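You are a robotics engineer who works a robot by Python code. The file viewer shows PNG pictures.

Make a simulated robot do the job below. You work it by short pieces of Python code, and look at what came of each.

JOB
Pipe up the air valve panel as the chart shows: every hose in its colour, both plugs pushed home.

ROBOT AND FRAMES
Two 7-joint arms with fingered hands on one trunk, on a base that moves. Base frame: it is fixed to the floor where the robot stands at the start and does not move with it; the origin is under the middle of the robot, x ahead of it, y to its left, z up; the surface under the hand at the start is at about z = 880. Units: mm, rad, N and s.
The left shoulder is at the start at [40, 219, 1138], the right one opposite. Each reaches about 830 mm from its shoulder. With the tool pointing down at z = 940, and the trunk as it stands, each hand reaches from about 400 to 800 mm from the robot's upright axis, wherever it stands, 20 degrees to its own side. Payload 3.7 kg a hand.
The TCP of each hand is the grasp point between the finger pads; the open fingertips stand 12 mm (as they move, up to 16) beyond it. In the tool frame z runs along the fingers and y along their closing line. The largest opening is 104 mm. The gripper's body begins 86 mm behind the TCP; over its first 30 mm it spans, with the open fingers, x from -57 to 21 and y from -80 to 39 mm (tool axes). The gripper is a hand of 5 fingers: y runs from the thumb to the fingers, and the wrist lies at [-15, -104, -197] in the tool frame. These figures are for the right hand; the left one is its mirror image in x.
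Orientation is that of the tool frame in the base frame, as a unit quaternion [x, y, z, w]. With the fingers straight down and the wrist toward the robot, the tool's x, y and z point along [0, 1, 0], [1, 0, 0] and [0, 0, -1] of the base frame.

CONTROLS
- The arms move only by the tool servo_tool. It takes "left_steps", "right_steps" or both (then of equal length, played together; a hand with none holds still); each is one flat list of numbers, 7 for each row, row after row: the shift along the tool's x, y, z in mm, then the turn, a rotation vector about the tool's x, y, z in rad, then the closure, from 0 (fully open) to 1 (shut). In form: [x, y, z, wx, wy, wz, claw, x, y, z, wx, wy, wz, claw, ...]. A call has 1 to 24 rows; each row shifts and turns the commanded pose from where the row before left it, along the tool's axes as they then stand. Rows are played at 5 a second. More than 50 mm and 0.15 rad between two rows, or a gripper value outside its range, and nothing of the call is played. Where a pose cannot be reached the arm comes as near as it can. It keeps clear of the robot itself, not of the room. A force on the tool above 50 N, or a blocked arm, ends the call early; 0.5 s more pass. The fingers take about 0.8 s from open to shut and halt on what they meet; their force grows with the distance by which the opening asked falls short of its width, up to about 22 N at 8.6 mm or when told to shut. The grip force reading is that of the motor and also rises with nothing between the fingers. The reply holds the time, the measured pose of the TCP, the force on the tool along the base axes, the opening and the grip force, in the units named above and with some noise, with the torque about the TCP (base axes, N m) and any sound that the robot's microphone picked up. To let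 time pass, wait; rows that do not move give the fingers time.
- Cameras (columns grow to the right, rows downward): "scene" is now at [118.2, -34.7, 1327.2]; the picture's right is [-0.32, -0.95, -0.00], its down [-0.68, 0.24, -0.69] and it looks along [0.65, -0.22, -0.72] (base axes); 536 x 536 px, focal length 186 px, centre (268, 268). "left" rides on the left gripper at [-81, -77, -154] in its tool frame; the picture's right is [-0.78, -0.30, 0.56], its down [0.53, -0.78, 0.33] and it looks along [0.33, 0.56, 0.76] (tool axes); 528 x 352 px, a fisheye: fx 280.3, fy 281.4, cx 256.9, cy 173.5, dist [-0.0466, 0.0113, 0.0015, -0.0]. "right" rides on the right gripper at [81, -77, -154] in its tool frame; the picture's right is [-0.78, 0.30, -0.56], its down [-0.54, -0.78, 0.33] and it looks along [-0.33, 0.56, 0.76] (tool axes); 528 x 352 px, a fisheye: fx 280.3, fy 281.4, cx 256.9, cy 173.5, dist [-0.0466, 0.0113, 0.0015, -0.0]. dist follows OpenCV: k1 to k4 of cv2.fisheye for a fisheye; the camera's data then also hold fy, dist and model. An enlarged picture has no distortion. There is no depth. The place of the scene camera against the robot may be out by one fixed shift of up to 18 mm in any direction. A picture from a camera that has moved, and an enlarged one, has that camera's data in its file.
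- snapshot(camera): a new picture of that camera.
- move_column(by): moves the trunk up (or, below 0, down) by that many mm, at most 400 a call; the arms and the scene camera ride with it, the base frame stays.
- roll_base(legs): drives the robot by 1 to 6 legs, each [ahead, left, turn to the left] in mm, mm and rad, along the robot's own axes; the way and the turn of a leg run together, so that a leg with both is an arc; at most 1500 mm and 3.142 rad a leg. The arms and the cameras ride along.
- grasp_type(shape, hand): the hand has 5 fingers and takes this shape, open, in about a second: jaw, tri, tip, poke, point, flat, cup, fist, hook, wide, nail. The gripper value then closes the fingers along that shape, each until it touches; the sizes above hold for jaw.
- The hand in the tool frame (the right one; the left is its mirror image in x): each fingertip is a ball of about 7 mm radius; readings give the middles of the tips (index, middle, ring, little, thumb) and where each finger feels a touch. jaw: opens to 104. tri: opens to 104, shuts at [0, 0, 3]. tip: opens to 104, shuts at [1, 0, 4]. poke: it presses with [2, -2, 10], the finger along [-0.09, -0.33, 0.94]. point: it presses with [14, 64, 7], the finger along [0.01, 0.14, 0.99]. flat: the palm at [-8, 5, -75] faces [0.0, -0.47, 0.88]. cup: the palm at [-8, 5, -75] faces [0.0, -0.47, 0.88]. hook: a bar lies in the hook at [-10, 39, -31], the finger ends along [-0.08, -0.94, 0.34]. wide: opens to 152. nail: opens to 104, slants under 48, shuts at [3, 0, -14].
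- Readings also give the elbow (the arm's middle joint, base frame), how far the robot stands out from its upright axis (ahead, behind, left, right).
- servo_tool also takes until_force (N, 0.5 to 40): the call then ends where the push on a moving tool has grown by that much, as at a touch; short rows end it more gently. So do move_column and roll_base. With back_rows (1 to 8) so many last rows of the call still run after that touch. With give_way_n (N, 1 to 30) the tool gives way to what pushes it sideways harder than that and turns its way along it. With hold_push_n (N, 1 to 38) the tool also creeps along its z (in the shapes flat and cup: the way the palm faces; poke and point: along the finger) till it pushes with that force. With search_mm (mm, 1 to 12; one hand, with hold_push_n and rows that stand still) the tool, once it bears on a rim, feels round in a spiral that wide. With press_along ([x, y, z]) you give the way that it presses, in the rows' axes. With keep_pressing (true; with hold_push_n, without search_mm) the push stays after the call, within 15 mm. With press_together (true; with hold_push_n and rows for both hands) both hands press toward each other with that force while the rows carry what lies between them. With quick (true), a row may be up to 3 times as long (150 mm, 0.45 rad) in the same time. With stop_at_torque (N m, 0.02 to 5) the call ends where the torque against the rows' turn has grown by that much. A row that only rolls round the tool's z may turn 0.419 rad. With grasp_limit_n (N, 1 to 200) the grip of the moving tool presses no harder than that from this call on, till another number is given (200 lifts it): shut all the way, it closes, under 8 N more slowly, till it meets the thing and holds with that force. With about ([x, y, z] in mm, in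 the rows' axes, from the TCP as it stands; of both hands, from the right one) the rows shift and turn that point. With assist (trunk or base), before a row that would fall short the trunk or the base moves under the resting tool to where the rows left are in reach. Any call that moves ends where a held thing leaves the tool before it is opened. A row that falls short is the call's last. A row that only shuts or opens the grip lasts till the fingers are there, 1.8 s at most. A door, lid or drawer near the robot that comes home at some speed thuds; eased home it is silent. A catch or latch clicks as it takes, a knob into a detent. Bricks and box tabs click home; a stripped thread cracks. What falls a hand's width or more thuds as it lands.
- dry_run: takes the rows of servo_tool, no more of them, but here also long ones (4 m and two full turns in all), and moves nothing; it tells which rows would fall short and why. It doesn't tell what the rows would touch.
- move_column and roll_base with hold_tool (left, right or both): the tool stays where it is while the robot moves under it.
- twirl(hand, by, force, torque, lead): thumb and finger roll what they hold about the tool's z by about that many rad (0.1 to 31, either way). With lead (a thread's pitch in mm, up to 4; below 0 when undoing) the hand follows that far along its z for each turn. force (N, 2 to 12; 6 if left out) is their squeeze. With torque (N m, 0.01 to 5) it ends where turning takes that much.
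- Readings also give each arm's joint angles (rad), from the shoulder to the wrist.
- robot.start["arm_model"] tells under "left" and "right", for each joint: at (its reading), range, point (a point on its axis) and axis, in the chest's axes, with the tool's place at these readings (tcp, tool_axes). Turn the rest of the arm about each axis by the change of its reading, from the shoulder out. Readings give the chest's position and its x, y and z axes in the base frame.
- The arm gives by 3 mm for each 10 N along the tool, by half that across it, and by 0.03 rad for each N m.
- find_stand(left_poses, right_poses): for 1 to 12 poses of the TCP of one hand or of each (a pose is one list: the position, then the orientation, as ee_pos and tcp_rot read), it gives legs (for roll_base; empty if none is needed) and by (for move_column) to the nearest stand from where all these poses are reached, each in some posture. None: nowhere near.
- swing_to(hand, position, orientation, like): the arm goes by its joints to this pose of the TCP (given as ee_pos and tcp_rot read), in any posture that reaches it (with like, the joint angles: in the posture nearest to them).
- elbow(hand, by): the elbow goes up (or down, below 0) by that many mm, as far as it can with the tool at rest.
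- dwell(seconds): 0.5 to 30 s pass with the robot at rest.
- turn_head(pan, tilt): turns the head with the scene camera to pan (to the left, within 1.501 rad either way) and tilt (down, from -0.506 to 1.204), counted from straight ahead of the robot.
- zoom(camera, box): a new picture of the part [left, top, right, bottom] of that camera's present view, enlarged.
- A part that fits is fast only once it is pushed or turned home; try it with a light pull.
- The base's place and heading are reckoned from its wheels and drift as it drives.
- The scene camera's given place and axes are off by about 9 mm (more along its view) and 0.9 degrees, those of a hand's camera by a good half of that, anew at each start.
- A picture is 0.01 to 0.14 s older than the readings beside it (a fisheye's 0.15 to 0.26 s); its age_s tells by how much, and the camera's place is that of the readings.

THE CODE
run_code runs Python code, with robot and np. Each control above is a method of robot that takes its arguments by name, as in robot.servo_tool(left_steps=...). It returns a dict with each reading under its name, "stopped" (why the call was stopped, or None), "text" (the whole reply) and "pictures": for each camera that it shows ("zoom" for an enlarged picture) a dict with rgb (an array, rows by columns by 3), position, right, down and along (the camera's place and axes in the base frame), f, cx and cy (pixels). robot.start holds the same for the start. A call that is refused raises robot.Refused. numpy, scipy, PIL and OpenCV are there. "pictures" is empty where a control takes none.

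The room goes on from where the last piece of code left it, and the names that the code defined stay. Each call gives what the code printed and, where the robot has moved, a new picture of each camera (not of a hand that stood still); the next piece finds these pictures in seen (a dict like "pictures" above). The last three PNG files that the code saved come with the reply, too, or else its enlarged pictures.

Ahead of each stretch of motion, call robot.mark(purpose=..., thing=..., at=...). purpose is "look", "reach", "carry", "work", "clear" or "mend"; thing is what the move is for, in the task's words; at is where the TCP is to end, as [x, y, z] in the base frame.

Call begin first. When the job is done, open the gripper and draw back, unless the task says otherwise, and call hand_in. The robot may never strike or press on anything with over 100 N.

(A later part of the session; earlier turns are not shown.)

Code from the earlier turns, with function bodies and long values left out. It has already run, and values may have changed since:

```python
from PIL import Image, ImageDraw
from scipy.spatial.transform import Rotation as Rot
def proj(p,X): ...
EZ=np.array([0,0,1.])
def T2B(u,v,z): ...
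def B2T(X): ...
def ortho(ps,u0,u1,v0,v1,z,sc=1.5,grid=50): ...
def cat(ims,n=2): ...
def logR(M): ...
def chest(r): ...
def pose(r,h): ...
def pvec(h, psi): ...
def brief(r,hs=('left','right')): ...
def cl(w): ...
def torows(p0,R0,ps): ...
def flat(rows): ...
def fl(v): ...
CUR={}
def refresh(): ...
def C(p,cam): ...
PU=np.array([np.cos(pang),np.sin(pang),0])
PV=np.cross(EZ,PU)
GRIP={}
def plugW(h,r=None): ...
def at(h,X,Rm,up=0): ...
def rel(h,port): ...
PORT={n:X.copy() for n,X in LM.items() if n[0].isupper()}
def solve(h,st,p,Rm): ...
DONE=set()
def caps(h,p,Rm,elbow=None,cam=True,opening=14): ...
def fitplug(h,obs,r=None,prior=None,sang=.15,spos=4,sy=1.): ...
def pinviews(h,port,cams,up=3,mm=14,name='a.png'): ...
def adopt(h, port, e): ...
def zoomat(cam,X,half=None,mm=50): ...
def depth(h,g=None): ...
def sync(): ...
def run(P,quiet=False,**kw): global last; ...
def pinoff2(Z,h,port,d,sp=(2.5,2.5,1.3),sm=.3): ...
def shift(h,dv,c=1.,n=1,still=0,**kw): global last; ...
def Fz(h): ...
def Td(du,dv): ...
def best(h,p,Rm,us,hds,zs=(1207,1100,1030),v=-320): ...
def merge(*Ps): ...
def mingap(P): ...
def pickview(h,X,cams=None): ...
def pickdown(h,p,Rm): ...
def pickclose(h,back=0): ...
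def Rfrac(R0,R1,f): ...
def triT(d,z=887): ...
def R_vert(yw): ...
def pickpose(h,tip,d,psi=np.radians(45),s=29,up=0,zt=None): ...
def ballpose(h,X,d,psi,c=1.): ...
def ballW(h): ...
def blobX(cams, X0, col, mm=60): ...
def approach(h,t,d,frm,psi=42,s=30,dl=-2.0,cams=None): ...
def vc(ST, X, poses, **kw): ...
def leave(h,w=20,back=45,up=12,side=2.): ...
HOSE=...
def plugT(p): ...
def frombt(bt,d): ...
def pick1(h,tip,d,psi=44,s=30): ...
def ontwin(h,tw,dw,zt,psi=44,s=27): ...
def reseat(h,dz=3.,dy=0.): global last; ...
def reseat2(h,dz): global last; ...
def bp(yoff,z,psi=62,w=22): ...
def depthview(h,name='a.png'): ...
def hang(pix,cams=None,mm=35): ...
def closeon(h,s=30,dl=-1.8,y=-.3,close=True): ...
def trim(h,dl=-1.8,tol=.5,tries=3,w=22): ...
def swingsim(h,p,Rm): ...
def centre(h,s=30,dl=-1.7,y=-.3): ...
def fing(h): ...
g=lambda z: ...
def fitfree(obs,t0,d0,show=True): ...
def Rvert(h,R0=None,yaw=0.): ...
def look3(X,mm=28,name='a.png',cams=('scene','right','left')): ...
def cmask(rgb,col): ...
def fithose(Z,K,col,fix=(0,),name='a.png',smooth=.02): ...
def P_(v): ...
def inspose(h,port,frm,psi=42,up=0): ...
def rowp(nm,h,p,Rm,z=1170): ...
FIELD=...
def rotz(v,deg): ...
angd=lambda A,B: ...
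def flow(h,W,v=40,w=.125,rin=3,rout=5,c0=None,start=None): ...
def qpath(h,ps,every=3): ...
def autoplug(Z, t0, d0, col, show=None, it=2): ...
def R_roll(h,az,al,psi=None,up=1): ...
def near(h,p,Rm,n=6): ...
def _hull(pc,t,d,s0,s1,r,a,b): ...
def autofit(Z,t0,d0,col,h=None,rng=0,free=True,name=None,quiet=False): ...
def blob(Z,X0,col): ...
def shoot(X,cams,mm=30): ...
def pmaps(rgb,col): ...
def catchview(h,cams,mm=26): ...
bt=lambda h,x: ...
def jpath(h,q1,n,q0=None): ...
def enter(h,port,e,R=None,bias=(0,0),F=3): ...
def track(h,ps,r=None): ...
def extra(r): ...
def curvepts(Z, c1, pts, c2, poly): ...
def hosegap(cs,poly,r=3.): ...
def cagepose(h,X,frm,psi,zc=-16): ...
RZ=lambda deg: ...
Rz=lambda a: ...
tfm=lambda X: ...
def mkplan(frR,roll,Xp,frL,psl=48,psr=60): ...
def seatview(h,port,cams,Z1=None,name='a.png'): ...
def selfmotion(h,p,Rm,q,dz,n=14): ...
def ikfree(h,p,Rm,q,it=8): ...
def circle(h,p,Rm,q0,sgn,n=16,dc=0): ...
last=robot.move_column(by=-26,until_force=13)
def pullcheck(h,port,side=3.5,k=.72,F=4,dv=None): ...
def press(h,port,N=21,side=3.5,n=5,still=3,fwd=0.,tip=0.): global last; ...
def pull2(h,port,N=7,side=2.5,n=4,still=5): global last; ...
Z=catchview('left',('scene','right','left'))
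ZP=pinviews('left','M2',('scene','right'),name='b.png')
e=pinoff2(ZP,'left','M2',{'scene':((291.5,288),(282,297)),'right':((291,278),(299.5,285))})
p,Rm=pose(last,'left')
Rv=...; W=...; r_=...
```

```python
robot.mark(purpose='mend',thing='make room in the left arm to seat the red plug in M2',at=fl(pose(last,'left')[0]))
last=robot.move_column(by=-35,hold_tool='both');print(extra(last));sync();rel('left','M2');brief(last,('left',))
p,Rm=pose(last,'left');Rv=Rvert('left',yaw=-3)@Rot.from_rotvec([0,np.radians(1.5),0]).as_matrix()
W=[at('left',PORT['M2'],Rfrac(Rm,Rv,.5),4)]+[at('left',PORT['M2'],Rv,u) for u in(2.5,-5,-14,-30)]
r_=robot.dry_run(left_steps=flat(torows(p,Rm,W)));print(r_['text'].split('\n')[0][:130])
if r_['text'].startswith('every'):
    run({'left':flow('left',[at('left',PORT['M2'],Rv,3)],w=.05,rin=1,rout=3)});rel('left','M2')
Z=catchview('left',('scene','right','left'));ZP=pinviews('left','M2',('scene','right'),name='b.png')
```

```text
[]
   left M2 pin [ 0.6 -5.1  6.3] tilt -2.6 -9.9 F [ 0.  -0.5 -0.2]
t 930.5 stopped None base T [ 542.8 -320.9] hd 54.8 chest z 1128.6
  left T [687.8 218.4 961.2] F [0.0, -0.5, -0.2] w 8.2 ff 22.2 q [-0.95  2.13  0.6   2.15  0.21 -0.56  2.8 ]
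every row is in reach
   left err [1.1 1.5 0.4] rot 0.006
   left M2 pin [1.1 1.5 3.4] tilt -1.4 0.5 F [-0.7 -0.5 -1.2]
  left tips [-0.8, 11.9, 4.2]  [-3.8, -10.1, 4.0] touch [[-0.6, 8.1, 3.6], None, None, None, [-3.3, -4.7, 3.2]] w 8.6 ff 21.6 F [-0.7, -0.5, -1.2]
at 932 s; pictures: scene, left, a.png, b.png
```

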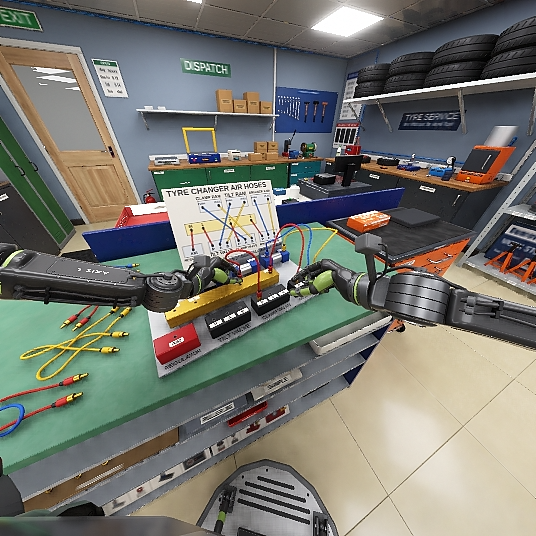

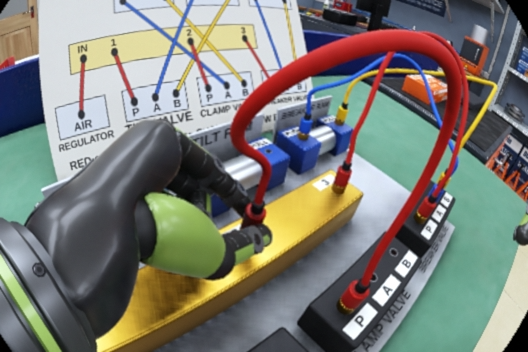

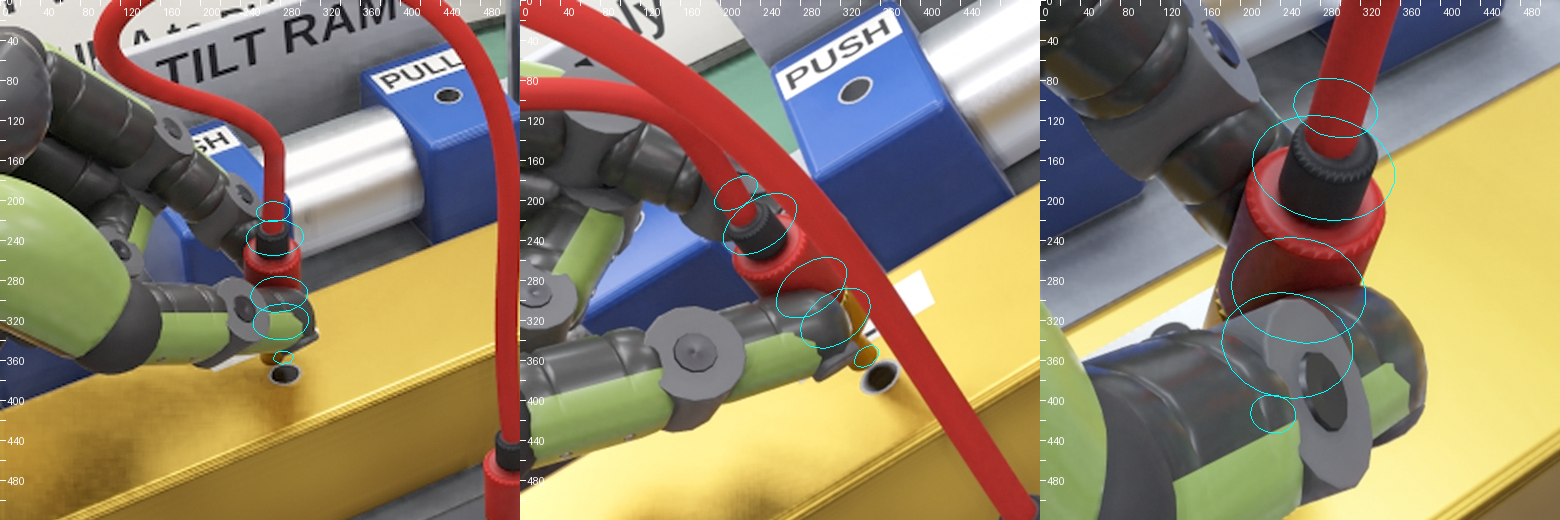

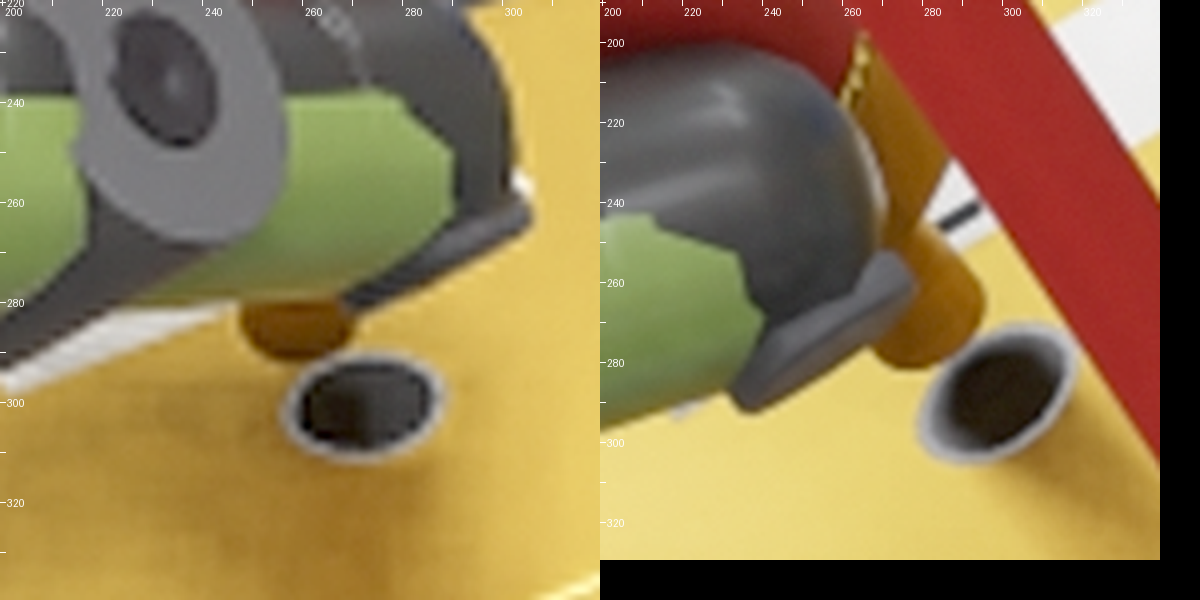

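```python
fitplug('left',[(Z['scene'],'scene',47,(273,231)),(Z['scene'],'scene',0,(270,357)),(Z['right'],'right',47,(234,217)),(Z['right'],'right',39,(249,247)),(Z['right'],'right',0,(345,356)),(Z['left'],'left',47,(294,154)),(Z['left'],'left',39,(277,204))],sy=1.5,spos=6,sang=.4);depth('left');rel('left','M2')
e=pinoff2(ZP,'left','M2',{'scene':((259,284),(272.5,301)),'right':((281.5,268),(299,288))})
print(last['left_fingertips'])
```

```text
left tip [20.9  0.2 21. ] centre [-2.9  2.6  2.8] y0 1.3 psi 52.6 side -4.5 res/sigma [ 0.9  0.3  0.3  1.4 -1.3  0.5  0.5 -0.9 -0.5 -1.2  0.1  0.2 -0.2  0.1]
   left depth offset 0.6 (+ is outward), grip 27.4 from tip, y 2.4
   left M2 pin [-0.2  7.3 -0.8] tilt -2.1 9.5 F [-0.7 -0.5 -1.2]
pin offset [-1.1  5.6  1.1] model [-0.2  7.3 -0.8] res/sig [-0.4 -0.7  1.4 -0.5  0.7  0.4 -0.6] sd [0.2 0.6 0.6]
[[-0.8, 11.9, 4.2], [8.2, -2.9, -59.0], [25.0, -4.1, -66.5], [37.6, -5.3, -70.2], [-3.8, -10.1, 4.0]]
at 932 s; pictures: none, as the robot has not moved
```

```python
adopt('left','M2',e);p,Rm=pose(last,'left');tw,dw=plugW('left');Rv=Rvert('left')@Rot.from_rotvec([0,np.radians(1.5),0]).as_matrix()
run({'left':flow('left',[at('left',tw,Rfrac(Rm,Rv,.25),3),at('left',PORT['M2'],Rv,3.5)],w=.04,v=3,rin=1,rout=3)+[at('left',PORT['M2'],Rv,3.5)]});rel('left','M2')
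Z=catchview('left',('scene','right','left'));ZP=pinviews('left','M2',('scene','right'),name='b.png')
```

```text
left err [-0.2 -0.1 -0.1] rot 0.005
   left M2 pin [-0.3  0.   3.4] tilt -1.6 0.7 F [ 0.3 -0.2 -0.5]
  left tips [-0.8, 11.9, 4.2]  [-4.4, -10.3, 2.4] touch [[-0.4, 8.1, 4.1], None, None, None, [-4.3, -5.7, 1.8]] w 8.6 ff 22.0 F [0.3, -0.2, -0.5]
at 934 s; pictures: scene, left, a.png, b.png
```

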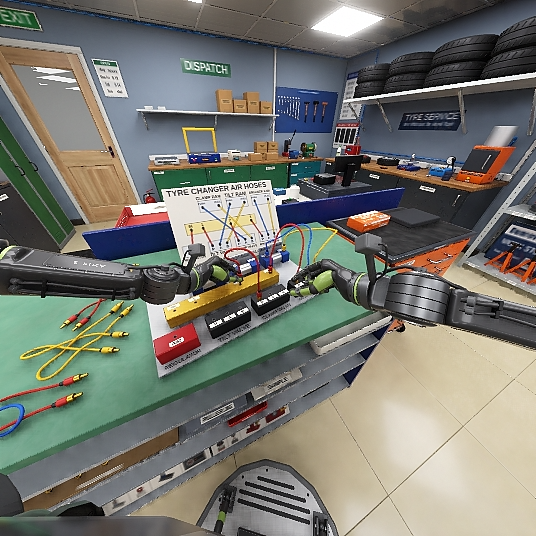

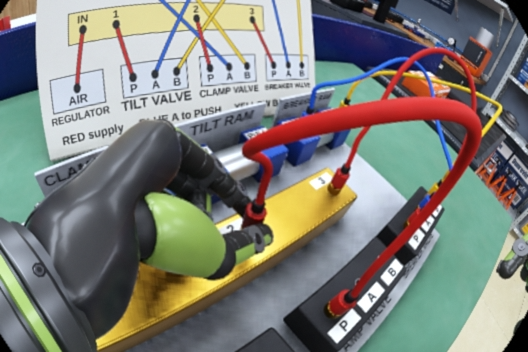

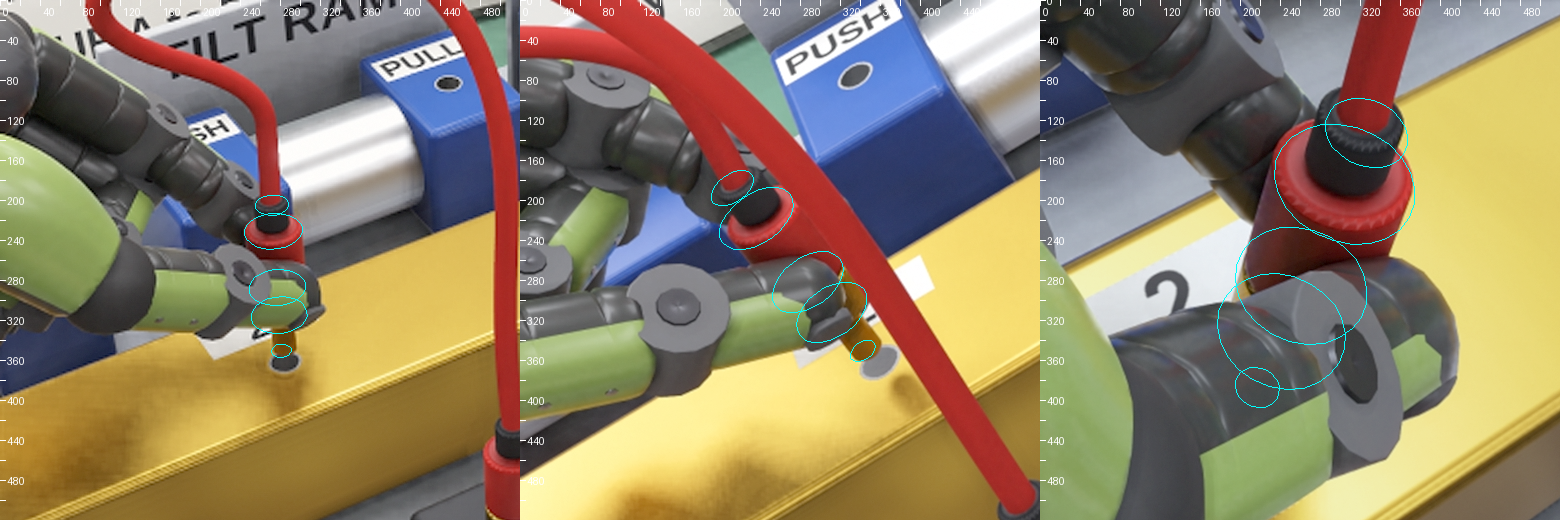

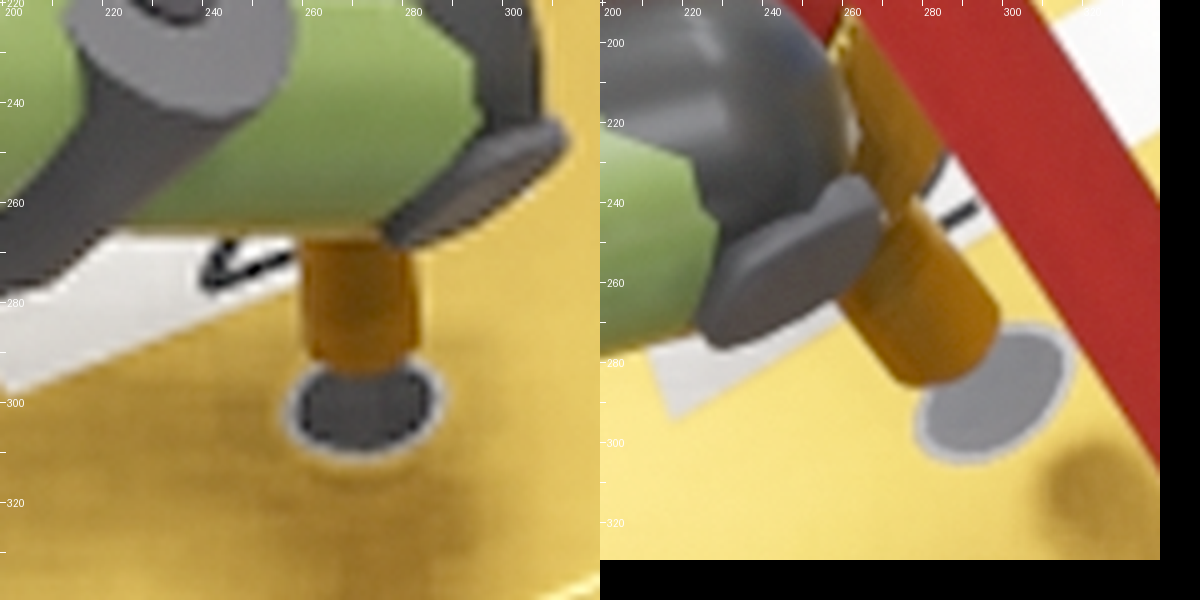

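```python
e=pinoff2(ZP,'left','M2',{'scene':((272,287),(272.5,301)),'right':((286,273),(298,288))})
adopt('left','M2',e);th0=np.array(last['left_fingertips'][4])
robot.mark(purpose='work',thing='red plug into M2',at=fl(pose(last,'left')[0]-16*EZ))
lat=-(e[0]*PU+e[1]*PV)*(.8 if np.hypot(e[0],e[1])>.7 else 0)
Rm=pose(last,'left')[1]
rows=[[*(Rm.T@(lat-1.2*EZ)),0,0,0,1.]]+[[*(Rm.T@(-dz*EZ)),0,0,0,1.] for dz in(1.5,2,2.5,2.5,2.5)]
last=robot.servo_tool(left_steps=flat(rows),until_force=3);print(extra(last));sync();rel('left','M2');fing('left');print(np.array(last['left_fingertips'][4])-th0)
ZP=pinviews('left','M2',('scene','right'),name='b.png')
```

```text
pin offset [ 0.2 -0.1  4.1] model [-0.3  0.   3.4] res/sig [ 0.2 -0.   0.5 -0.2  0.   0.2  0.1] sd [0.2 0.6 0.6]
["stopped in row 6 (left hand): the force on the tool changed by as much as was asked; the commanded pose now lies on the row's line, as far along as the tool got"]
   left M2 pin [-0.4 -0.4 -3.3] tilt -1.5 0.8 F [-0.1 -0.   1.7]
  left tips [-1.2, 10.6, 2.3]  [-8.4, -9.6, 3.2] touch [[-2.1, 6.9, 2.7], None, None, None, [-7.3, -4.7, 1.4]] w 9.1 ff 21.5 F [-0.1, 0.0, 1.7]
[-4.   0.7  0.8]
at 936 s; pictures: scene, left, b.png
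```

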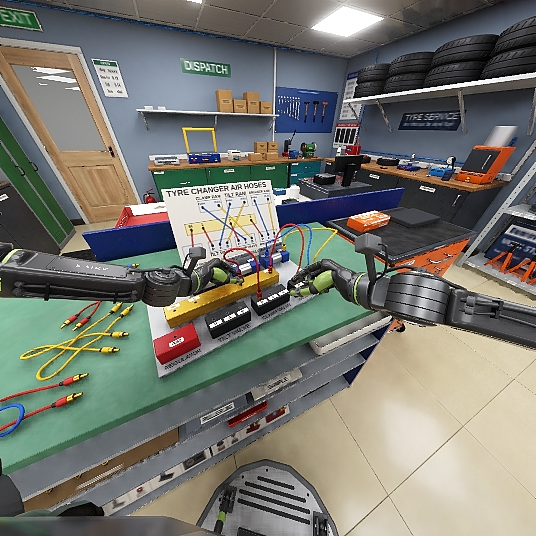

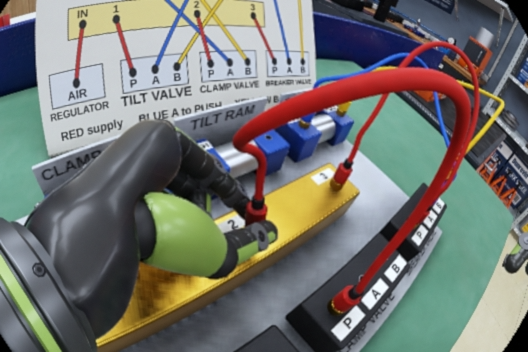

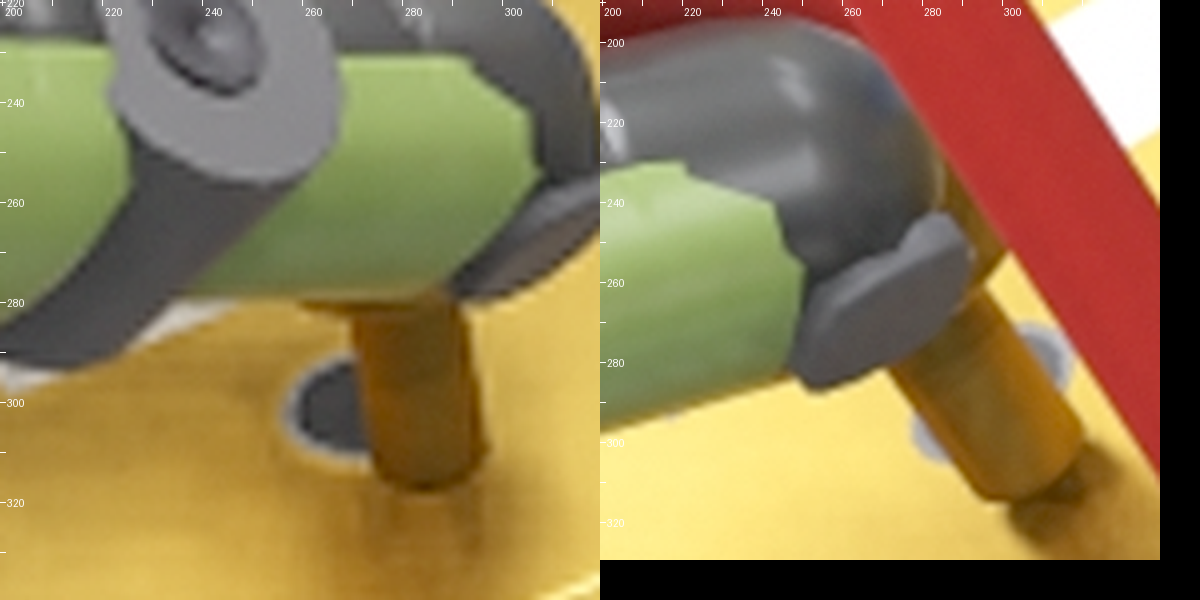

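```python
def onsurf(Z,port,d,z=.4):
    A=[];b=[]
    for c_,(pin,hole) in d.items():
        pc=C(Z[c_],c_);X=PORT[port];u0=proj(pc,X);J=np.c_[proj(pc,X+PU)-u0,proj(pc,X+PV)-u0,proj(pc,X+EZ)-u0];s_=np.linalg.norm(J,2)
        A.append(J[:,:2]/s_);b.append((np.array(pin,float)-hole-(z-.7)*J[:,2])/s_);print(c_,np.linalg.solve(A[-1],b[-1]))
    return np.linalg.lstsq(np.vstack(A),np.concatenate(b),rcond=None)[0]
o=onsurf(ZP,'M2',{'scene':((285,309),(272.5,302)),'right':((307,302),(297,288))},z=.7);print(o)
dv=-(o[0]*PU+o[1]*PV);dv=dv*(1+.6/np.linalg.norm(dv))
robot.mark(purpose='work',thing='slide the pin into M2',at=fl(pose(last,'left')[0]+dv))
shift('left',dv,n=5,still=1);rel('left','M2');fing('left')
ZP=pinviews('left','M2',('scene','right'),name='b.png')
```

```text
scene [ 1.5 -4.1]
right [ 0.8 -4.9]
[ 1.1 -4.6]
   left M2 pin [-1.   4.5 -2.6] tilt -1.6 0.8 F [ 0.4 -0.7  0.8]
  left tips [-1.2, 10.6, 2.3]  [-8.4, -9.6, 3.2] touch [[-1.3, 7.5, 3.6], None, None, None, [-5.3, -6.1, 3.9]] w 9.1 ff 21.7 F [0.4, -0.7, 0.8]
at 937 s; pictures: scene, left, b.png
```

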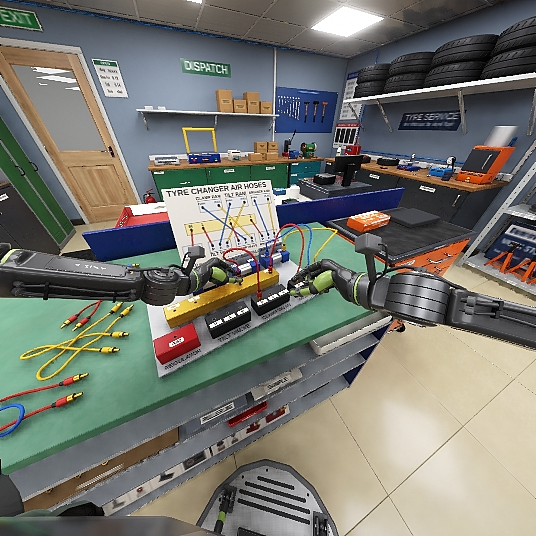

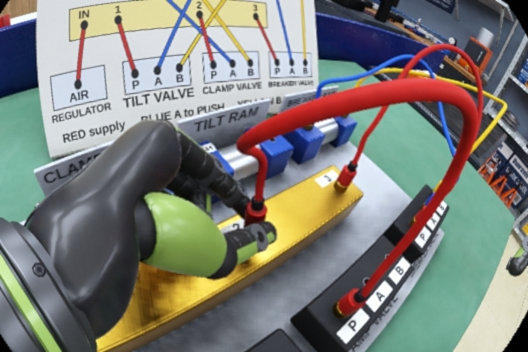

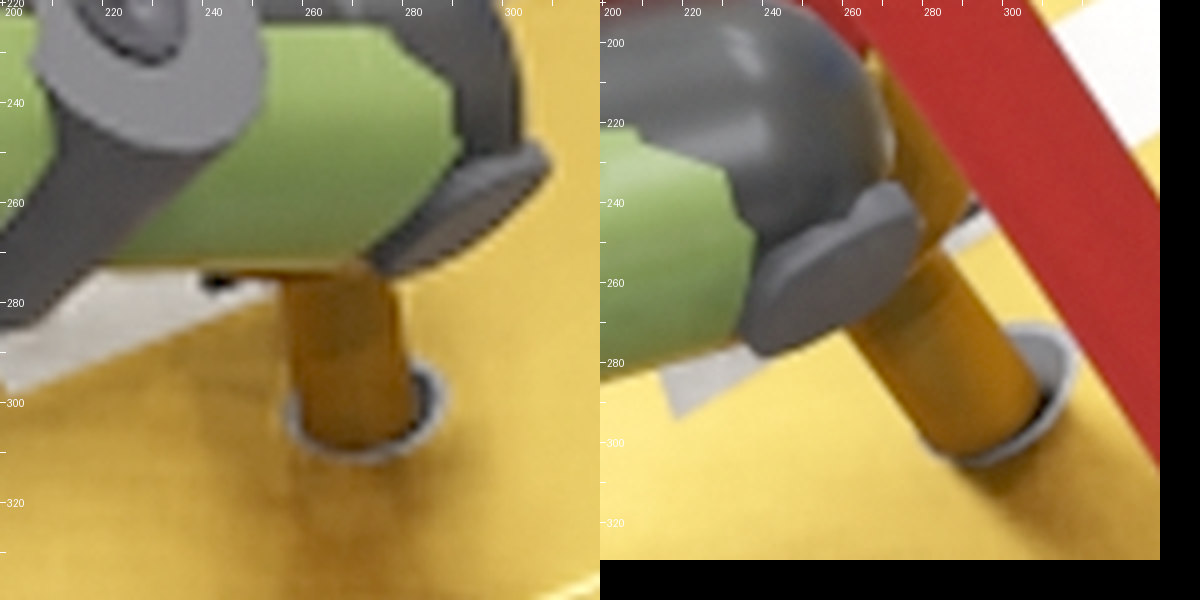

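```python
Rm=pose(last,'left')[1]
robot.mark(purpose='work',thing='red plug into M2',at=fl(pose(last,'left')[0]-14*EZ-4*PV))
rows=[[*(Rm.T@v),0,0,0,1.] for v in(.4*PU-1.2*EZ,.1*PU-1.3*EZ,-1.*PV-1.2*EZ+.2*PU,-1.5*PV-1.*EZ+.2*PU,-1.5*PV-.8*EZ)]
last=robot.servo_tool(left_steps=flat(rows),until_force=3.5);print(extra(last));sync();rel('left','M2');fing('left')
ZP=pinviews('left','M2',('scene','right'),name='b.png')
```

```text
["stopped in row 5 (left hand): the force on the tool changed by as much as was asked; the commanded pose now lies on the row's line, as far along as the tool got"]
   left M2 pin [-0.   3.  -4.8] tilt -1.6 0.7 F [ 0.1 -0.2  1.5]
  left tips [-1.2, 10.6, 2.3]  [-5.8, -9.4, 3.5] touch [[-2.0, 7.8, 2.3], None, None, None, [-5.4, -6.6, 2.8]] w 9.1 ff 21.8 F [0.1, -0.2, 1.5]
at 939 s; pictures: scene, left, b.png
```

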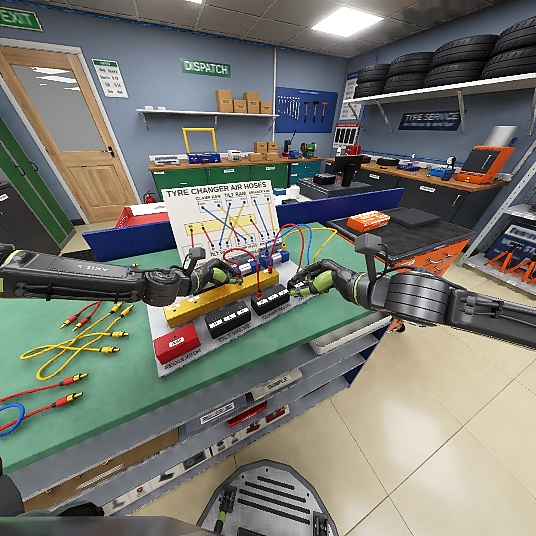

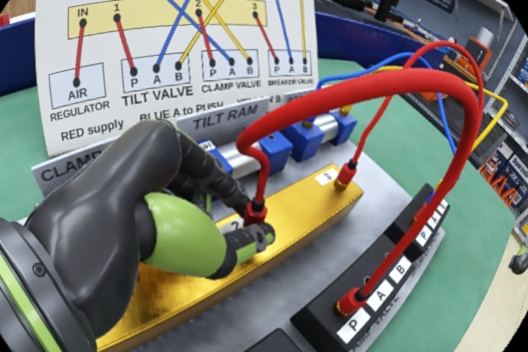

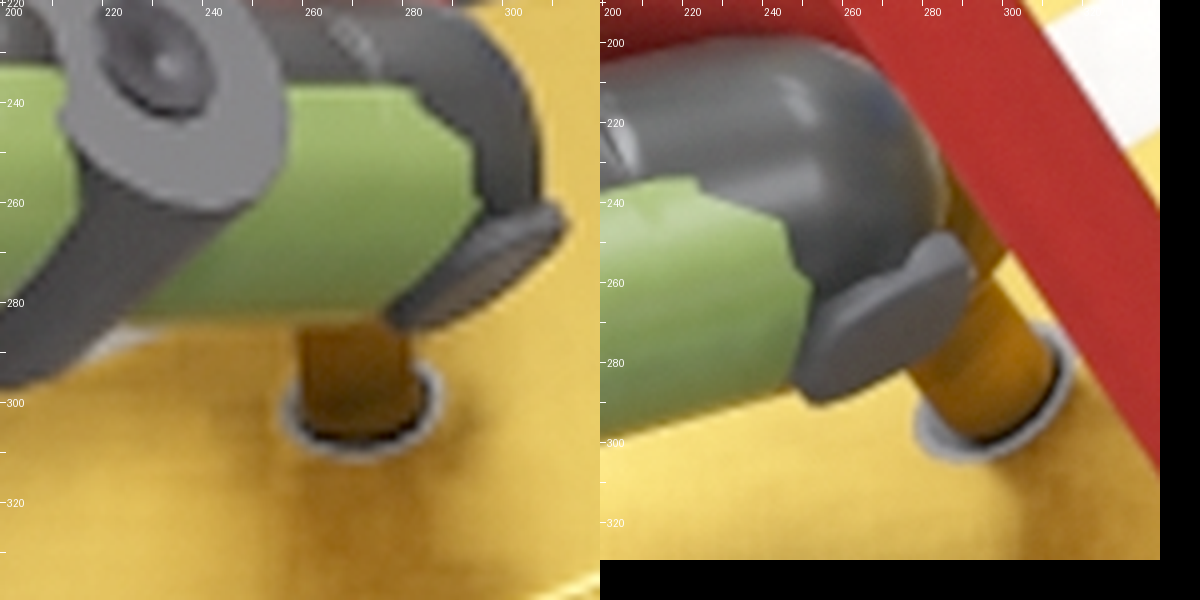

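```python
robot.mark(purpose='work',thing='press the red plug home in M2',at=fl(pose(last,'left')[0]-12*EZ))
ok=press('left','M2',side=4.5,n=3,still=5,tip=3,fwd=0.)
Z1=zoomat('right',PORT['M2']+16*EZ,mm=30);seatview('left','M2',('right','scene'))
```

```text
>> ['heard: snap']
   left M2 pin [ -1.7   1.7 -16.5] tilt -3.5 2.2 F [-0.6  0.7 18.8]
  left tips [-1.2, 10.6, 2.3]  [-7.3, -10.2, 2.9] touch [[-2.2, 8.0, 4.1], None, None, None, [-6.9, -5.0, 1.6]] w 9.0 ff 22.0 F [-0.6, 0.7, 18.8]
at 941 s; pictures: scene, left, a.png
```

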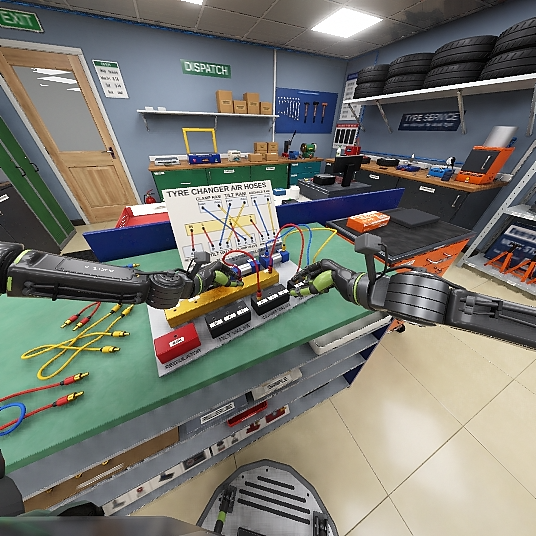

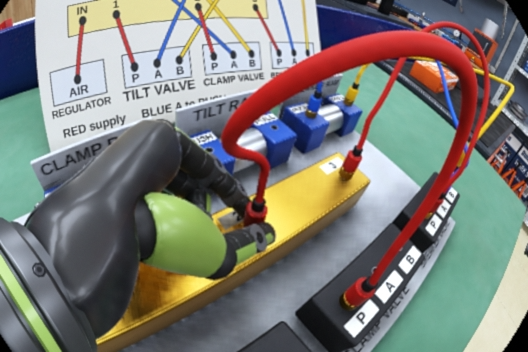

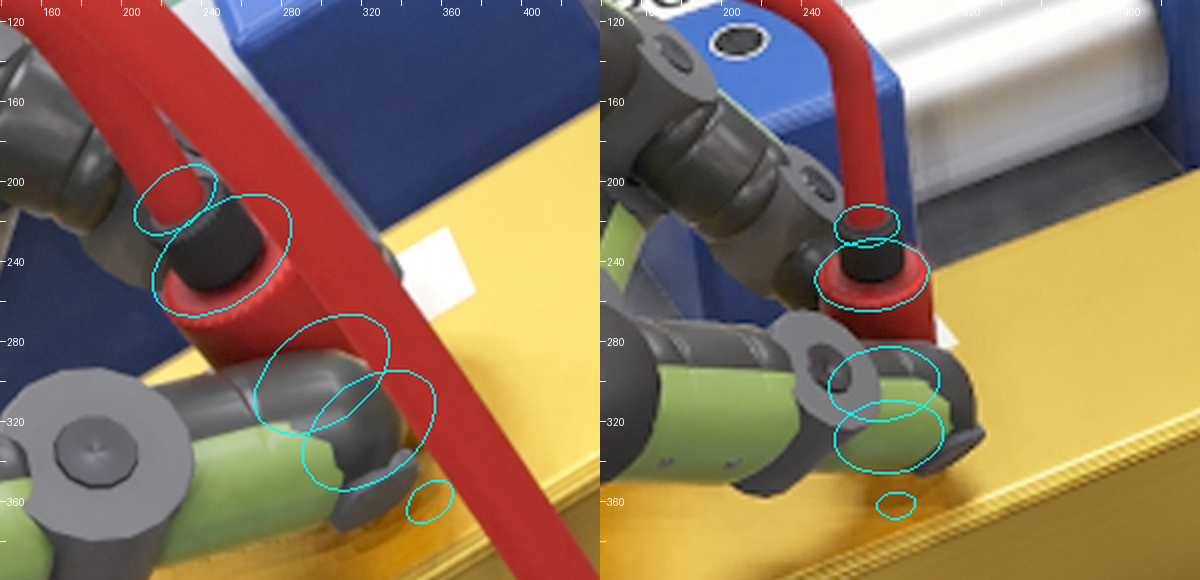

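```python
def pullcheck(h,port,side=2.,k=.9,F=3.2):
    Rm=pose(last,h)[1];z0=pose(last,h)[0][2]
    robot.mark(purpose='work',thing='light pull on the plug in '+port,at=fl(pose(last,h)[0]+5*EZ))
    shift(h,(Fz(h)+F)*k*EZ+side*Rm[:,1],n=4,still=2);print('  pull F %.1f rise %.1f'%(Fz(h),pose(last,h)[0][2]-z0))
    if Fz(h)>-1.8:
        shift(h,(Fz(h)+F)*k*.8*EZ,n=1,still=2);print('  pull F %.1f rise %.1f'%(Fz(h),pose(last,h)[0][2]-z0))
    rel(h,port);fing(h)
pullcheck('left','M2',side=2.,k=.9)
seatview('left','M2',('right','scene'),Z1)
```

```text
pull F -1.6 rise 3.1
  pull F -3.6 rise 3.9
   left M2 pin [ -2.1   1.5 -12.6] tilt -4.6 1.5 F [ 0.9 -1.9 -2.4]
  left tips [-1.5, 11.8, 3.8]  [-3.6, -11.0, 2.1] touch [[-0.8, 7.9, 4.0], None, None, None, [-3.9, -4.5, 2.8]] w 8.4 ff 22.0 F [0.8, -2.0, -2.4]
at 943 s; pictures: scene, left, a.png
```

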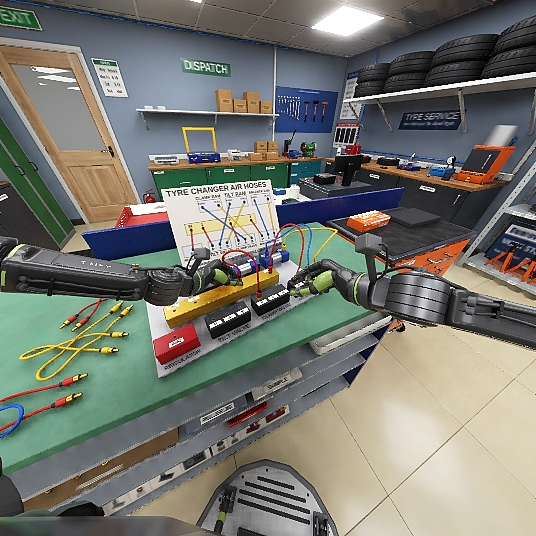

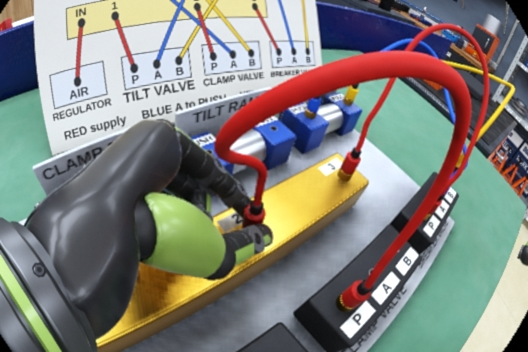

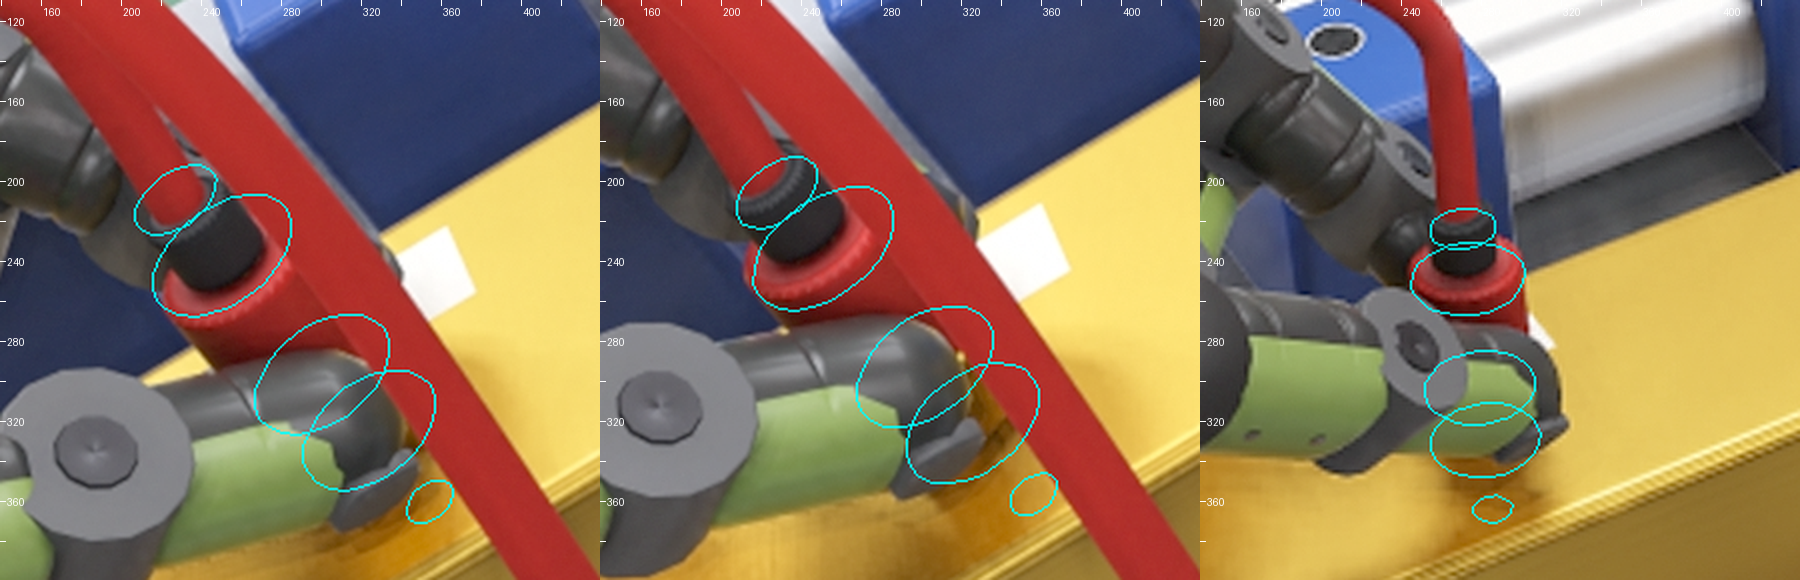

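```python
DONE.add('M2')
print({k:[[B2T(x).round() for x in pl] for pl in v] if False else v for k,v in HOSE.items()})
```

```text
{'Rs': [((212, 292), (239, 331)), ((243, 268), (270, 309))], 'B3': [((18, 135), (65, 129)), ((13, 95), (60, 89))], 'R4': [((311, 121), (264, 120)), ((312, 80), (265, 78))], 'Y2': [((349, 338), (321, 298)), ((379, 309), (349, 270))], 'Y3': [((377, 199), (333, 211)), ((362, 162), (318, 174))], 'RU': [((8, 457.5), (51.5, 473.5)), ((20, 420), (64, 435))], 'B2': [((365, 532), (321, 547)), ((355, 492), (310, 503))]}
at 943 s; pictures: none, as the robot has not moved
```

```python
refresh()
zz=[C(zoomat('scene',T2B(u,v,885),mm=150),'scene') for u,v in[(100,120),(280,150),(300,330),(280,500),(120,330)]]
cat([ortho([C(CUR['scene'],'scene')]+zz,-20,480,10,620,885,sc=1.6),ortho(FIELD if isinstance(FIELD,list) else list(FIELD.values()),-20,480,10,620,885,sc=1.6)],2).save('a.png')
```

```text
at 943 s; pictures: a.png
```

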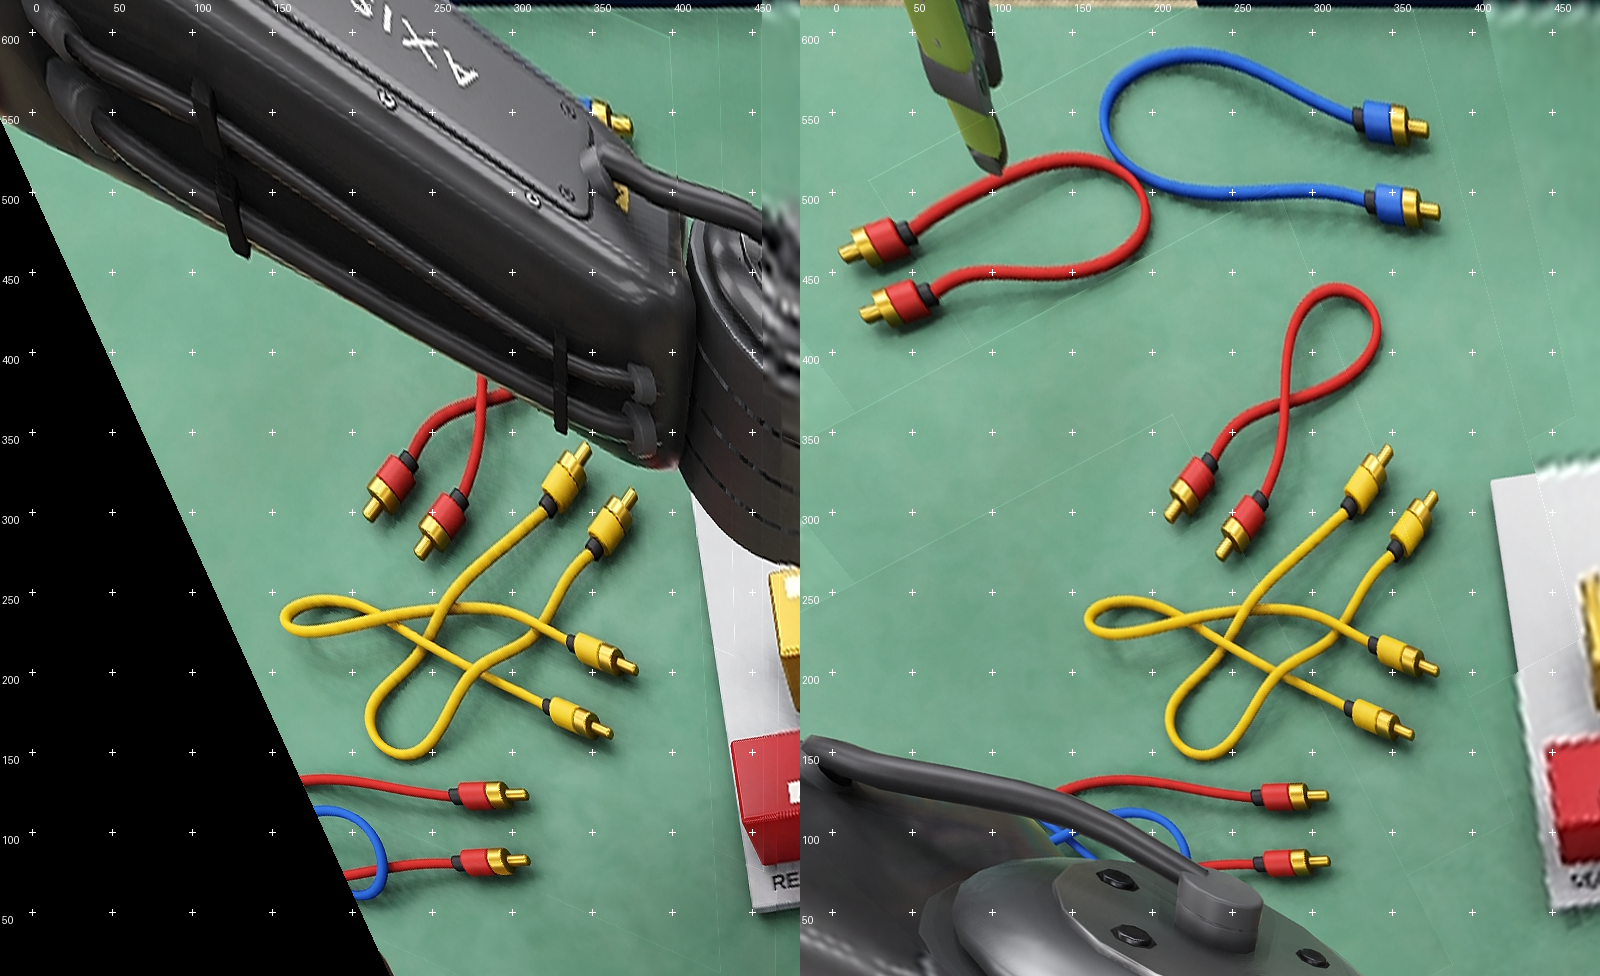

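```python
z=zoomat('scene',T2B(270,222,886),mm=65)
ims=[ortho([C(z,'scene')],200,340,170,270,886,sc=7,grid=20),Image.fromarray(z['rgb']).resize((700,700),Image.LANCZOS)]
cat(ims,2).save('a.png')
```

```text
at 943 s; pictures: a.png
```

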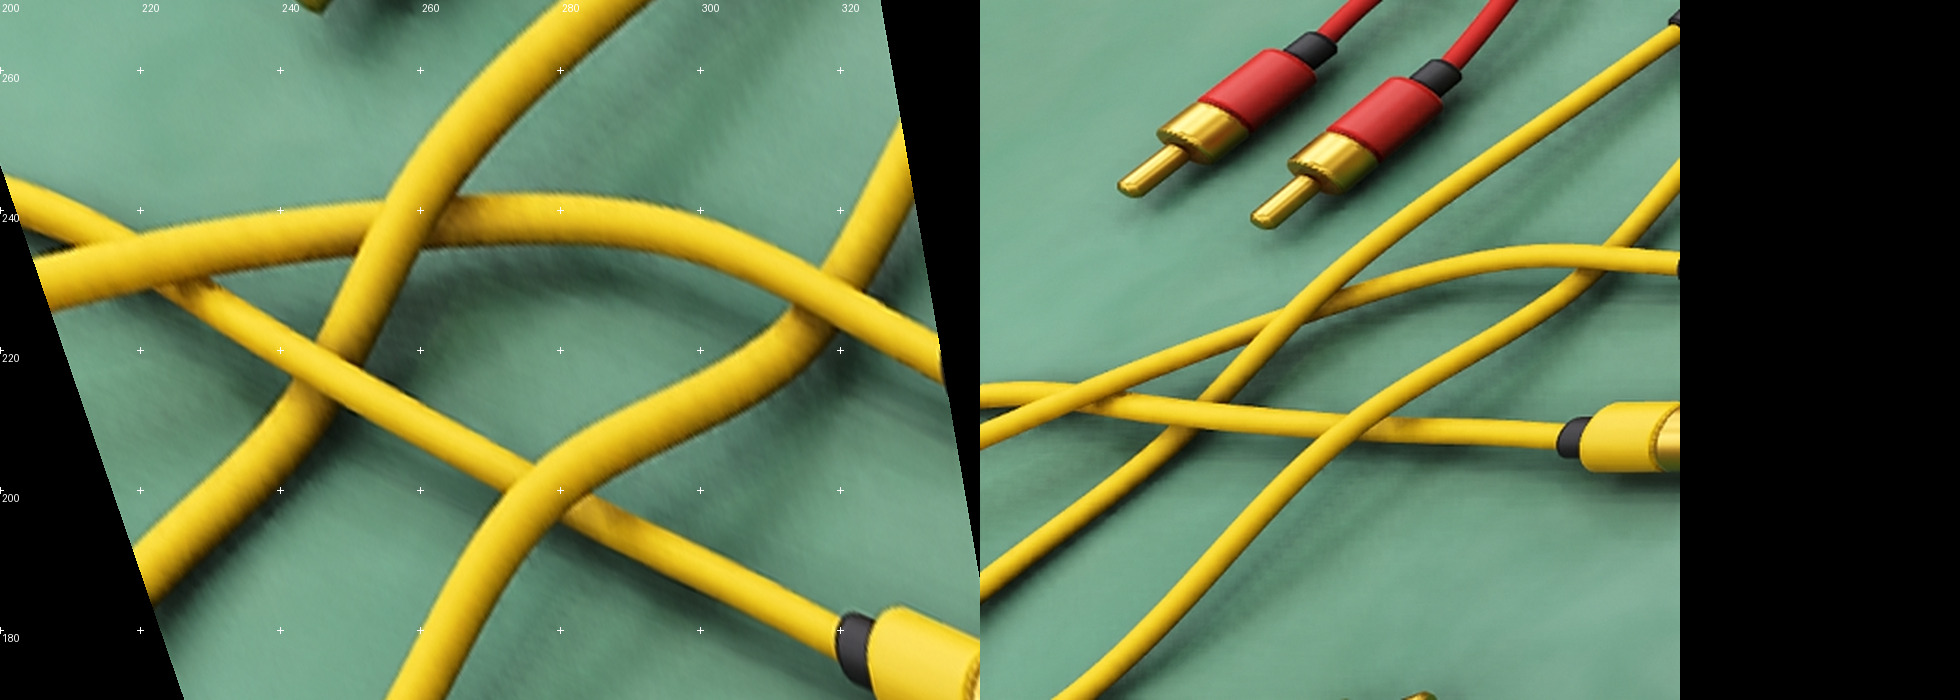

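```python
tipb,db=plugT(HOSE['Y2'][1]);tipa,da=plugT(HOSE['Y2'][0])
pk,Rk=pickpose('left',tipb,db,np.radians(44),s=30,zt=881.5)
c,Cm=chest(last);print(c[2])
for dz in(0,45,80):
    st=(c+dz*EZ,Cm)
    GR0=GRIP['left'];GRIP['left']=(np.array([-.6,0,3.8])+29*pvec('left',np.radians(45)),pvec('left',np.radians(45)))
    o={'pick':solve('left',st,pk,Rk),'hold':solve('left',st,T2B(570,190,1350),R_roll('left',-130,-15,45)),'PULL2':solve('left',st,*inspose('left','PULL2',-105,48,-14)),'B1':solve('right',st,*inspose('right','B1',22,42,-14))}
    GRIP['left']=GR0
    print(dz,{k:(round(v[0],2),None if v[1] is None else np.round(v[1],1).tolist()) for k,v in o.items()})
```

```text
1127.9
0 {'pick': (0.35, [0.6, 1.8, -1.1, 1.6, -0.2, 0.9, 0.3]), 'hold': (np.float64(0.34), [0.7, 0.9, 0.1, 1.9, -0.5, 0.5, 1.9]), 'PULL2': (0.6, [0.9, 0.7, -0.7, 1.6, 0.7, -1.0, 1.4]), 'B1': (np.float64(0.26), [0.8, -0.1, -1.1, 1.9, -0.1, -1.8, 1.8])}
45 {'pick': (0.35, [0.7, 1.7, -1.3, 1.5, -0.2, 0.9, 0.2]), 'hold': (np.float64(0.31), [0.5, 0.7, 0.3, 2.0, -0.6, 0.6, 1.9]), 'PULL2': (0.6, [0.8, 0.7, -0.7, 1.6, 0.7, -0.9, 1.4]), 'B1': (np.float64(0.33), [0.7, -0.1, -1.1, 1.9, -0.1, -1.6, 1.9])}
80 {'pick': (0.35, [0.5, 1.7, -1.2, 1.5, -0.1, 0.9, 0.1]), 'hold': (np.float64(0.3), [0.4, 0.6, 0.3, 2.0, -0.6, 0.7, 1.9]), 'PULL2': (0.6, [0.7, 0.6, -0.7, 1.5, 0.6, -0.8, 1.4]), 'B1': (np.float64(0.35), [0.6, -0.0, -1.1, 1.9, -0.2, -1.5, 1.9])}
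at 943 s; pictures: none, as the robot has not moved
```

```python
W=leave('left',w=20,back=55,up=22,side=1.)
p,Rm=pose(last,'left')
P={'left':[W[0]]*2+flow('left',W[1:],v=20,c0=cl(20),start=(W[0][0],Rm),rin=2,rout=3)}
robot.mark(purpose='clear',thing='let go of the red plug in M2',at=fl(W[-1][0]))
run(P)
last=robot.move_column(by=50);print(extra(last));sync();brief(last)
ppre=pk+45*EZ
q1=swingsim('left',ppre,Rk)
seatview('left','M2',('right','scene','left'))
```

```text
left err [-0.3  1.   3.6] rot 0.004
[]
t 946.2 stopped None base T [ 542.9 -320.9] hd 54.8 chest z 1176.7
  left T [ 633.2  225.8 1020.3] F [-1.0, -1.0, 0.6] w 21.6 ff 0.0 q [-0.69  1.95  0.37  2.2   0.27 -0.44  2.57]
  right T [ 781.3   60.9 1079.9] F [-0.4, -0.4, 0.4] w 28.9 ff 0.1 q [ 1.5   0.79 -1.47  2.22  0.76 -0.81  2.1 ]
goal q [ 0.6  1.8 -1.1  1.6 -0.2  0.9  0.3] margin 0.35
  0.00 [ 148.5   95.8 1020.3] zmin 1008 chart -149
  0.17 [ 111.6  128.8 1012.6] zmin 995 chart -117
  0.33 [  66.   159.  1002.6] zmin 983 chart -97
  0.50 [ 16.4 183.1 989.9] zmin 970 chart -87
  0.67 [-32.1 198.2 974.5] zmin 957 chart -64
  0.83 [-75.6 202.2 956.6] zmin 942 chart -46
  1.00 [-111.8  194.3  937.3] zmin 927 chart -41
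at 946 s; pictures: scene, right, left, a.png
```

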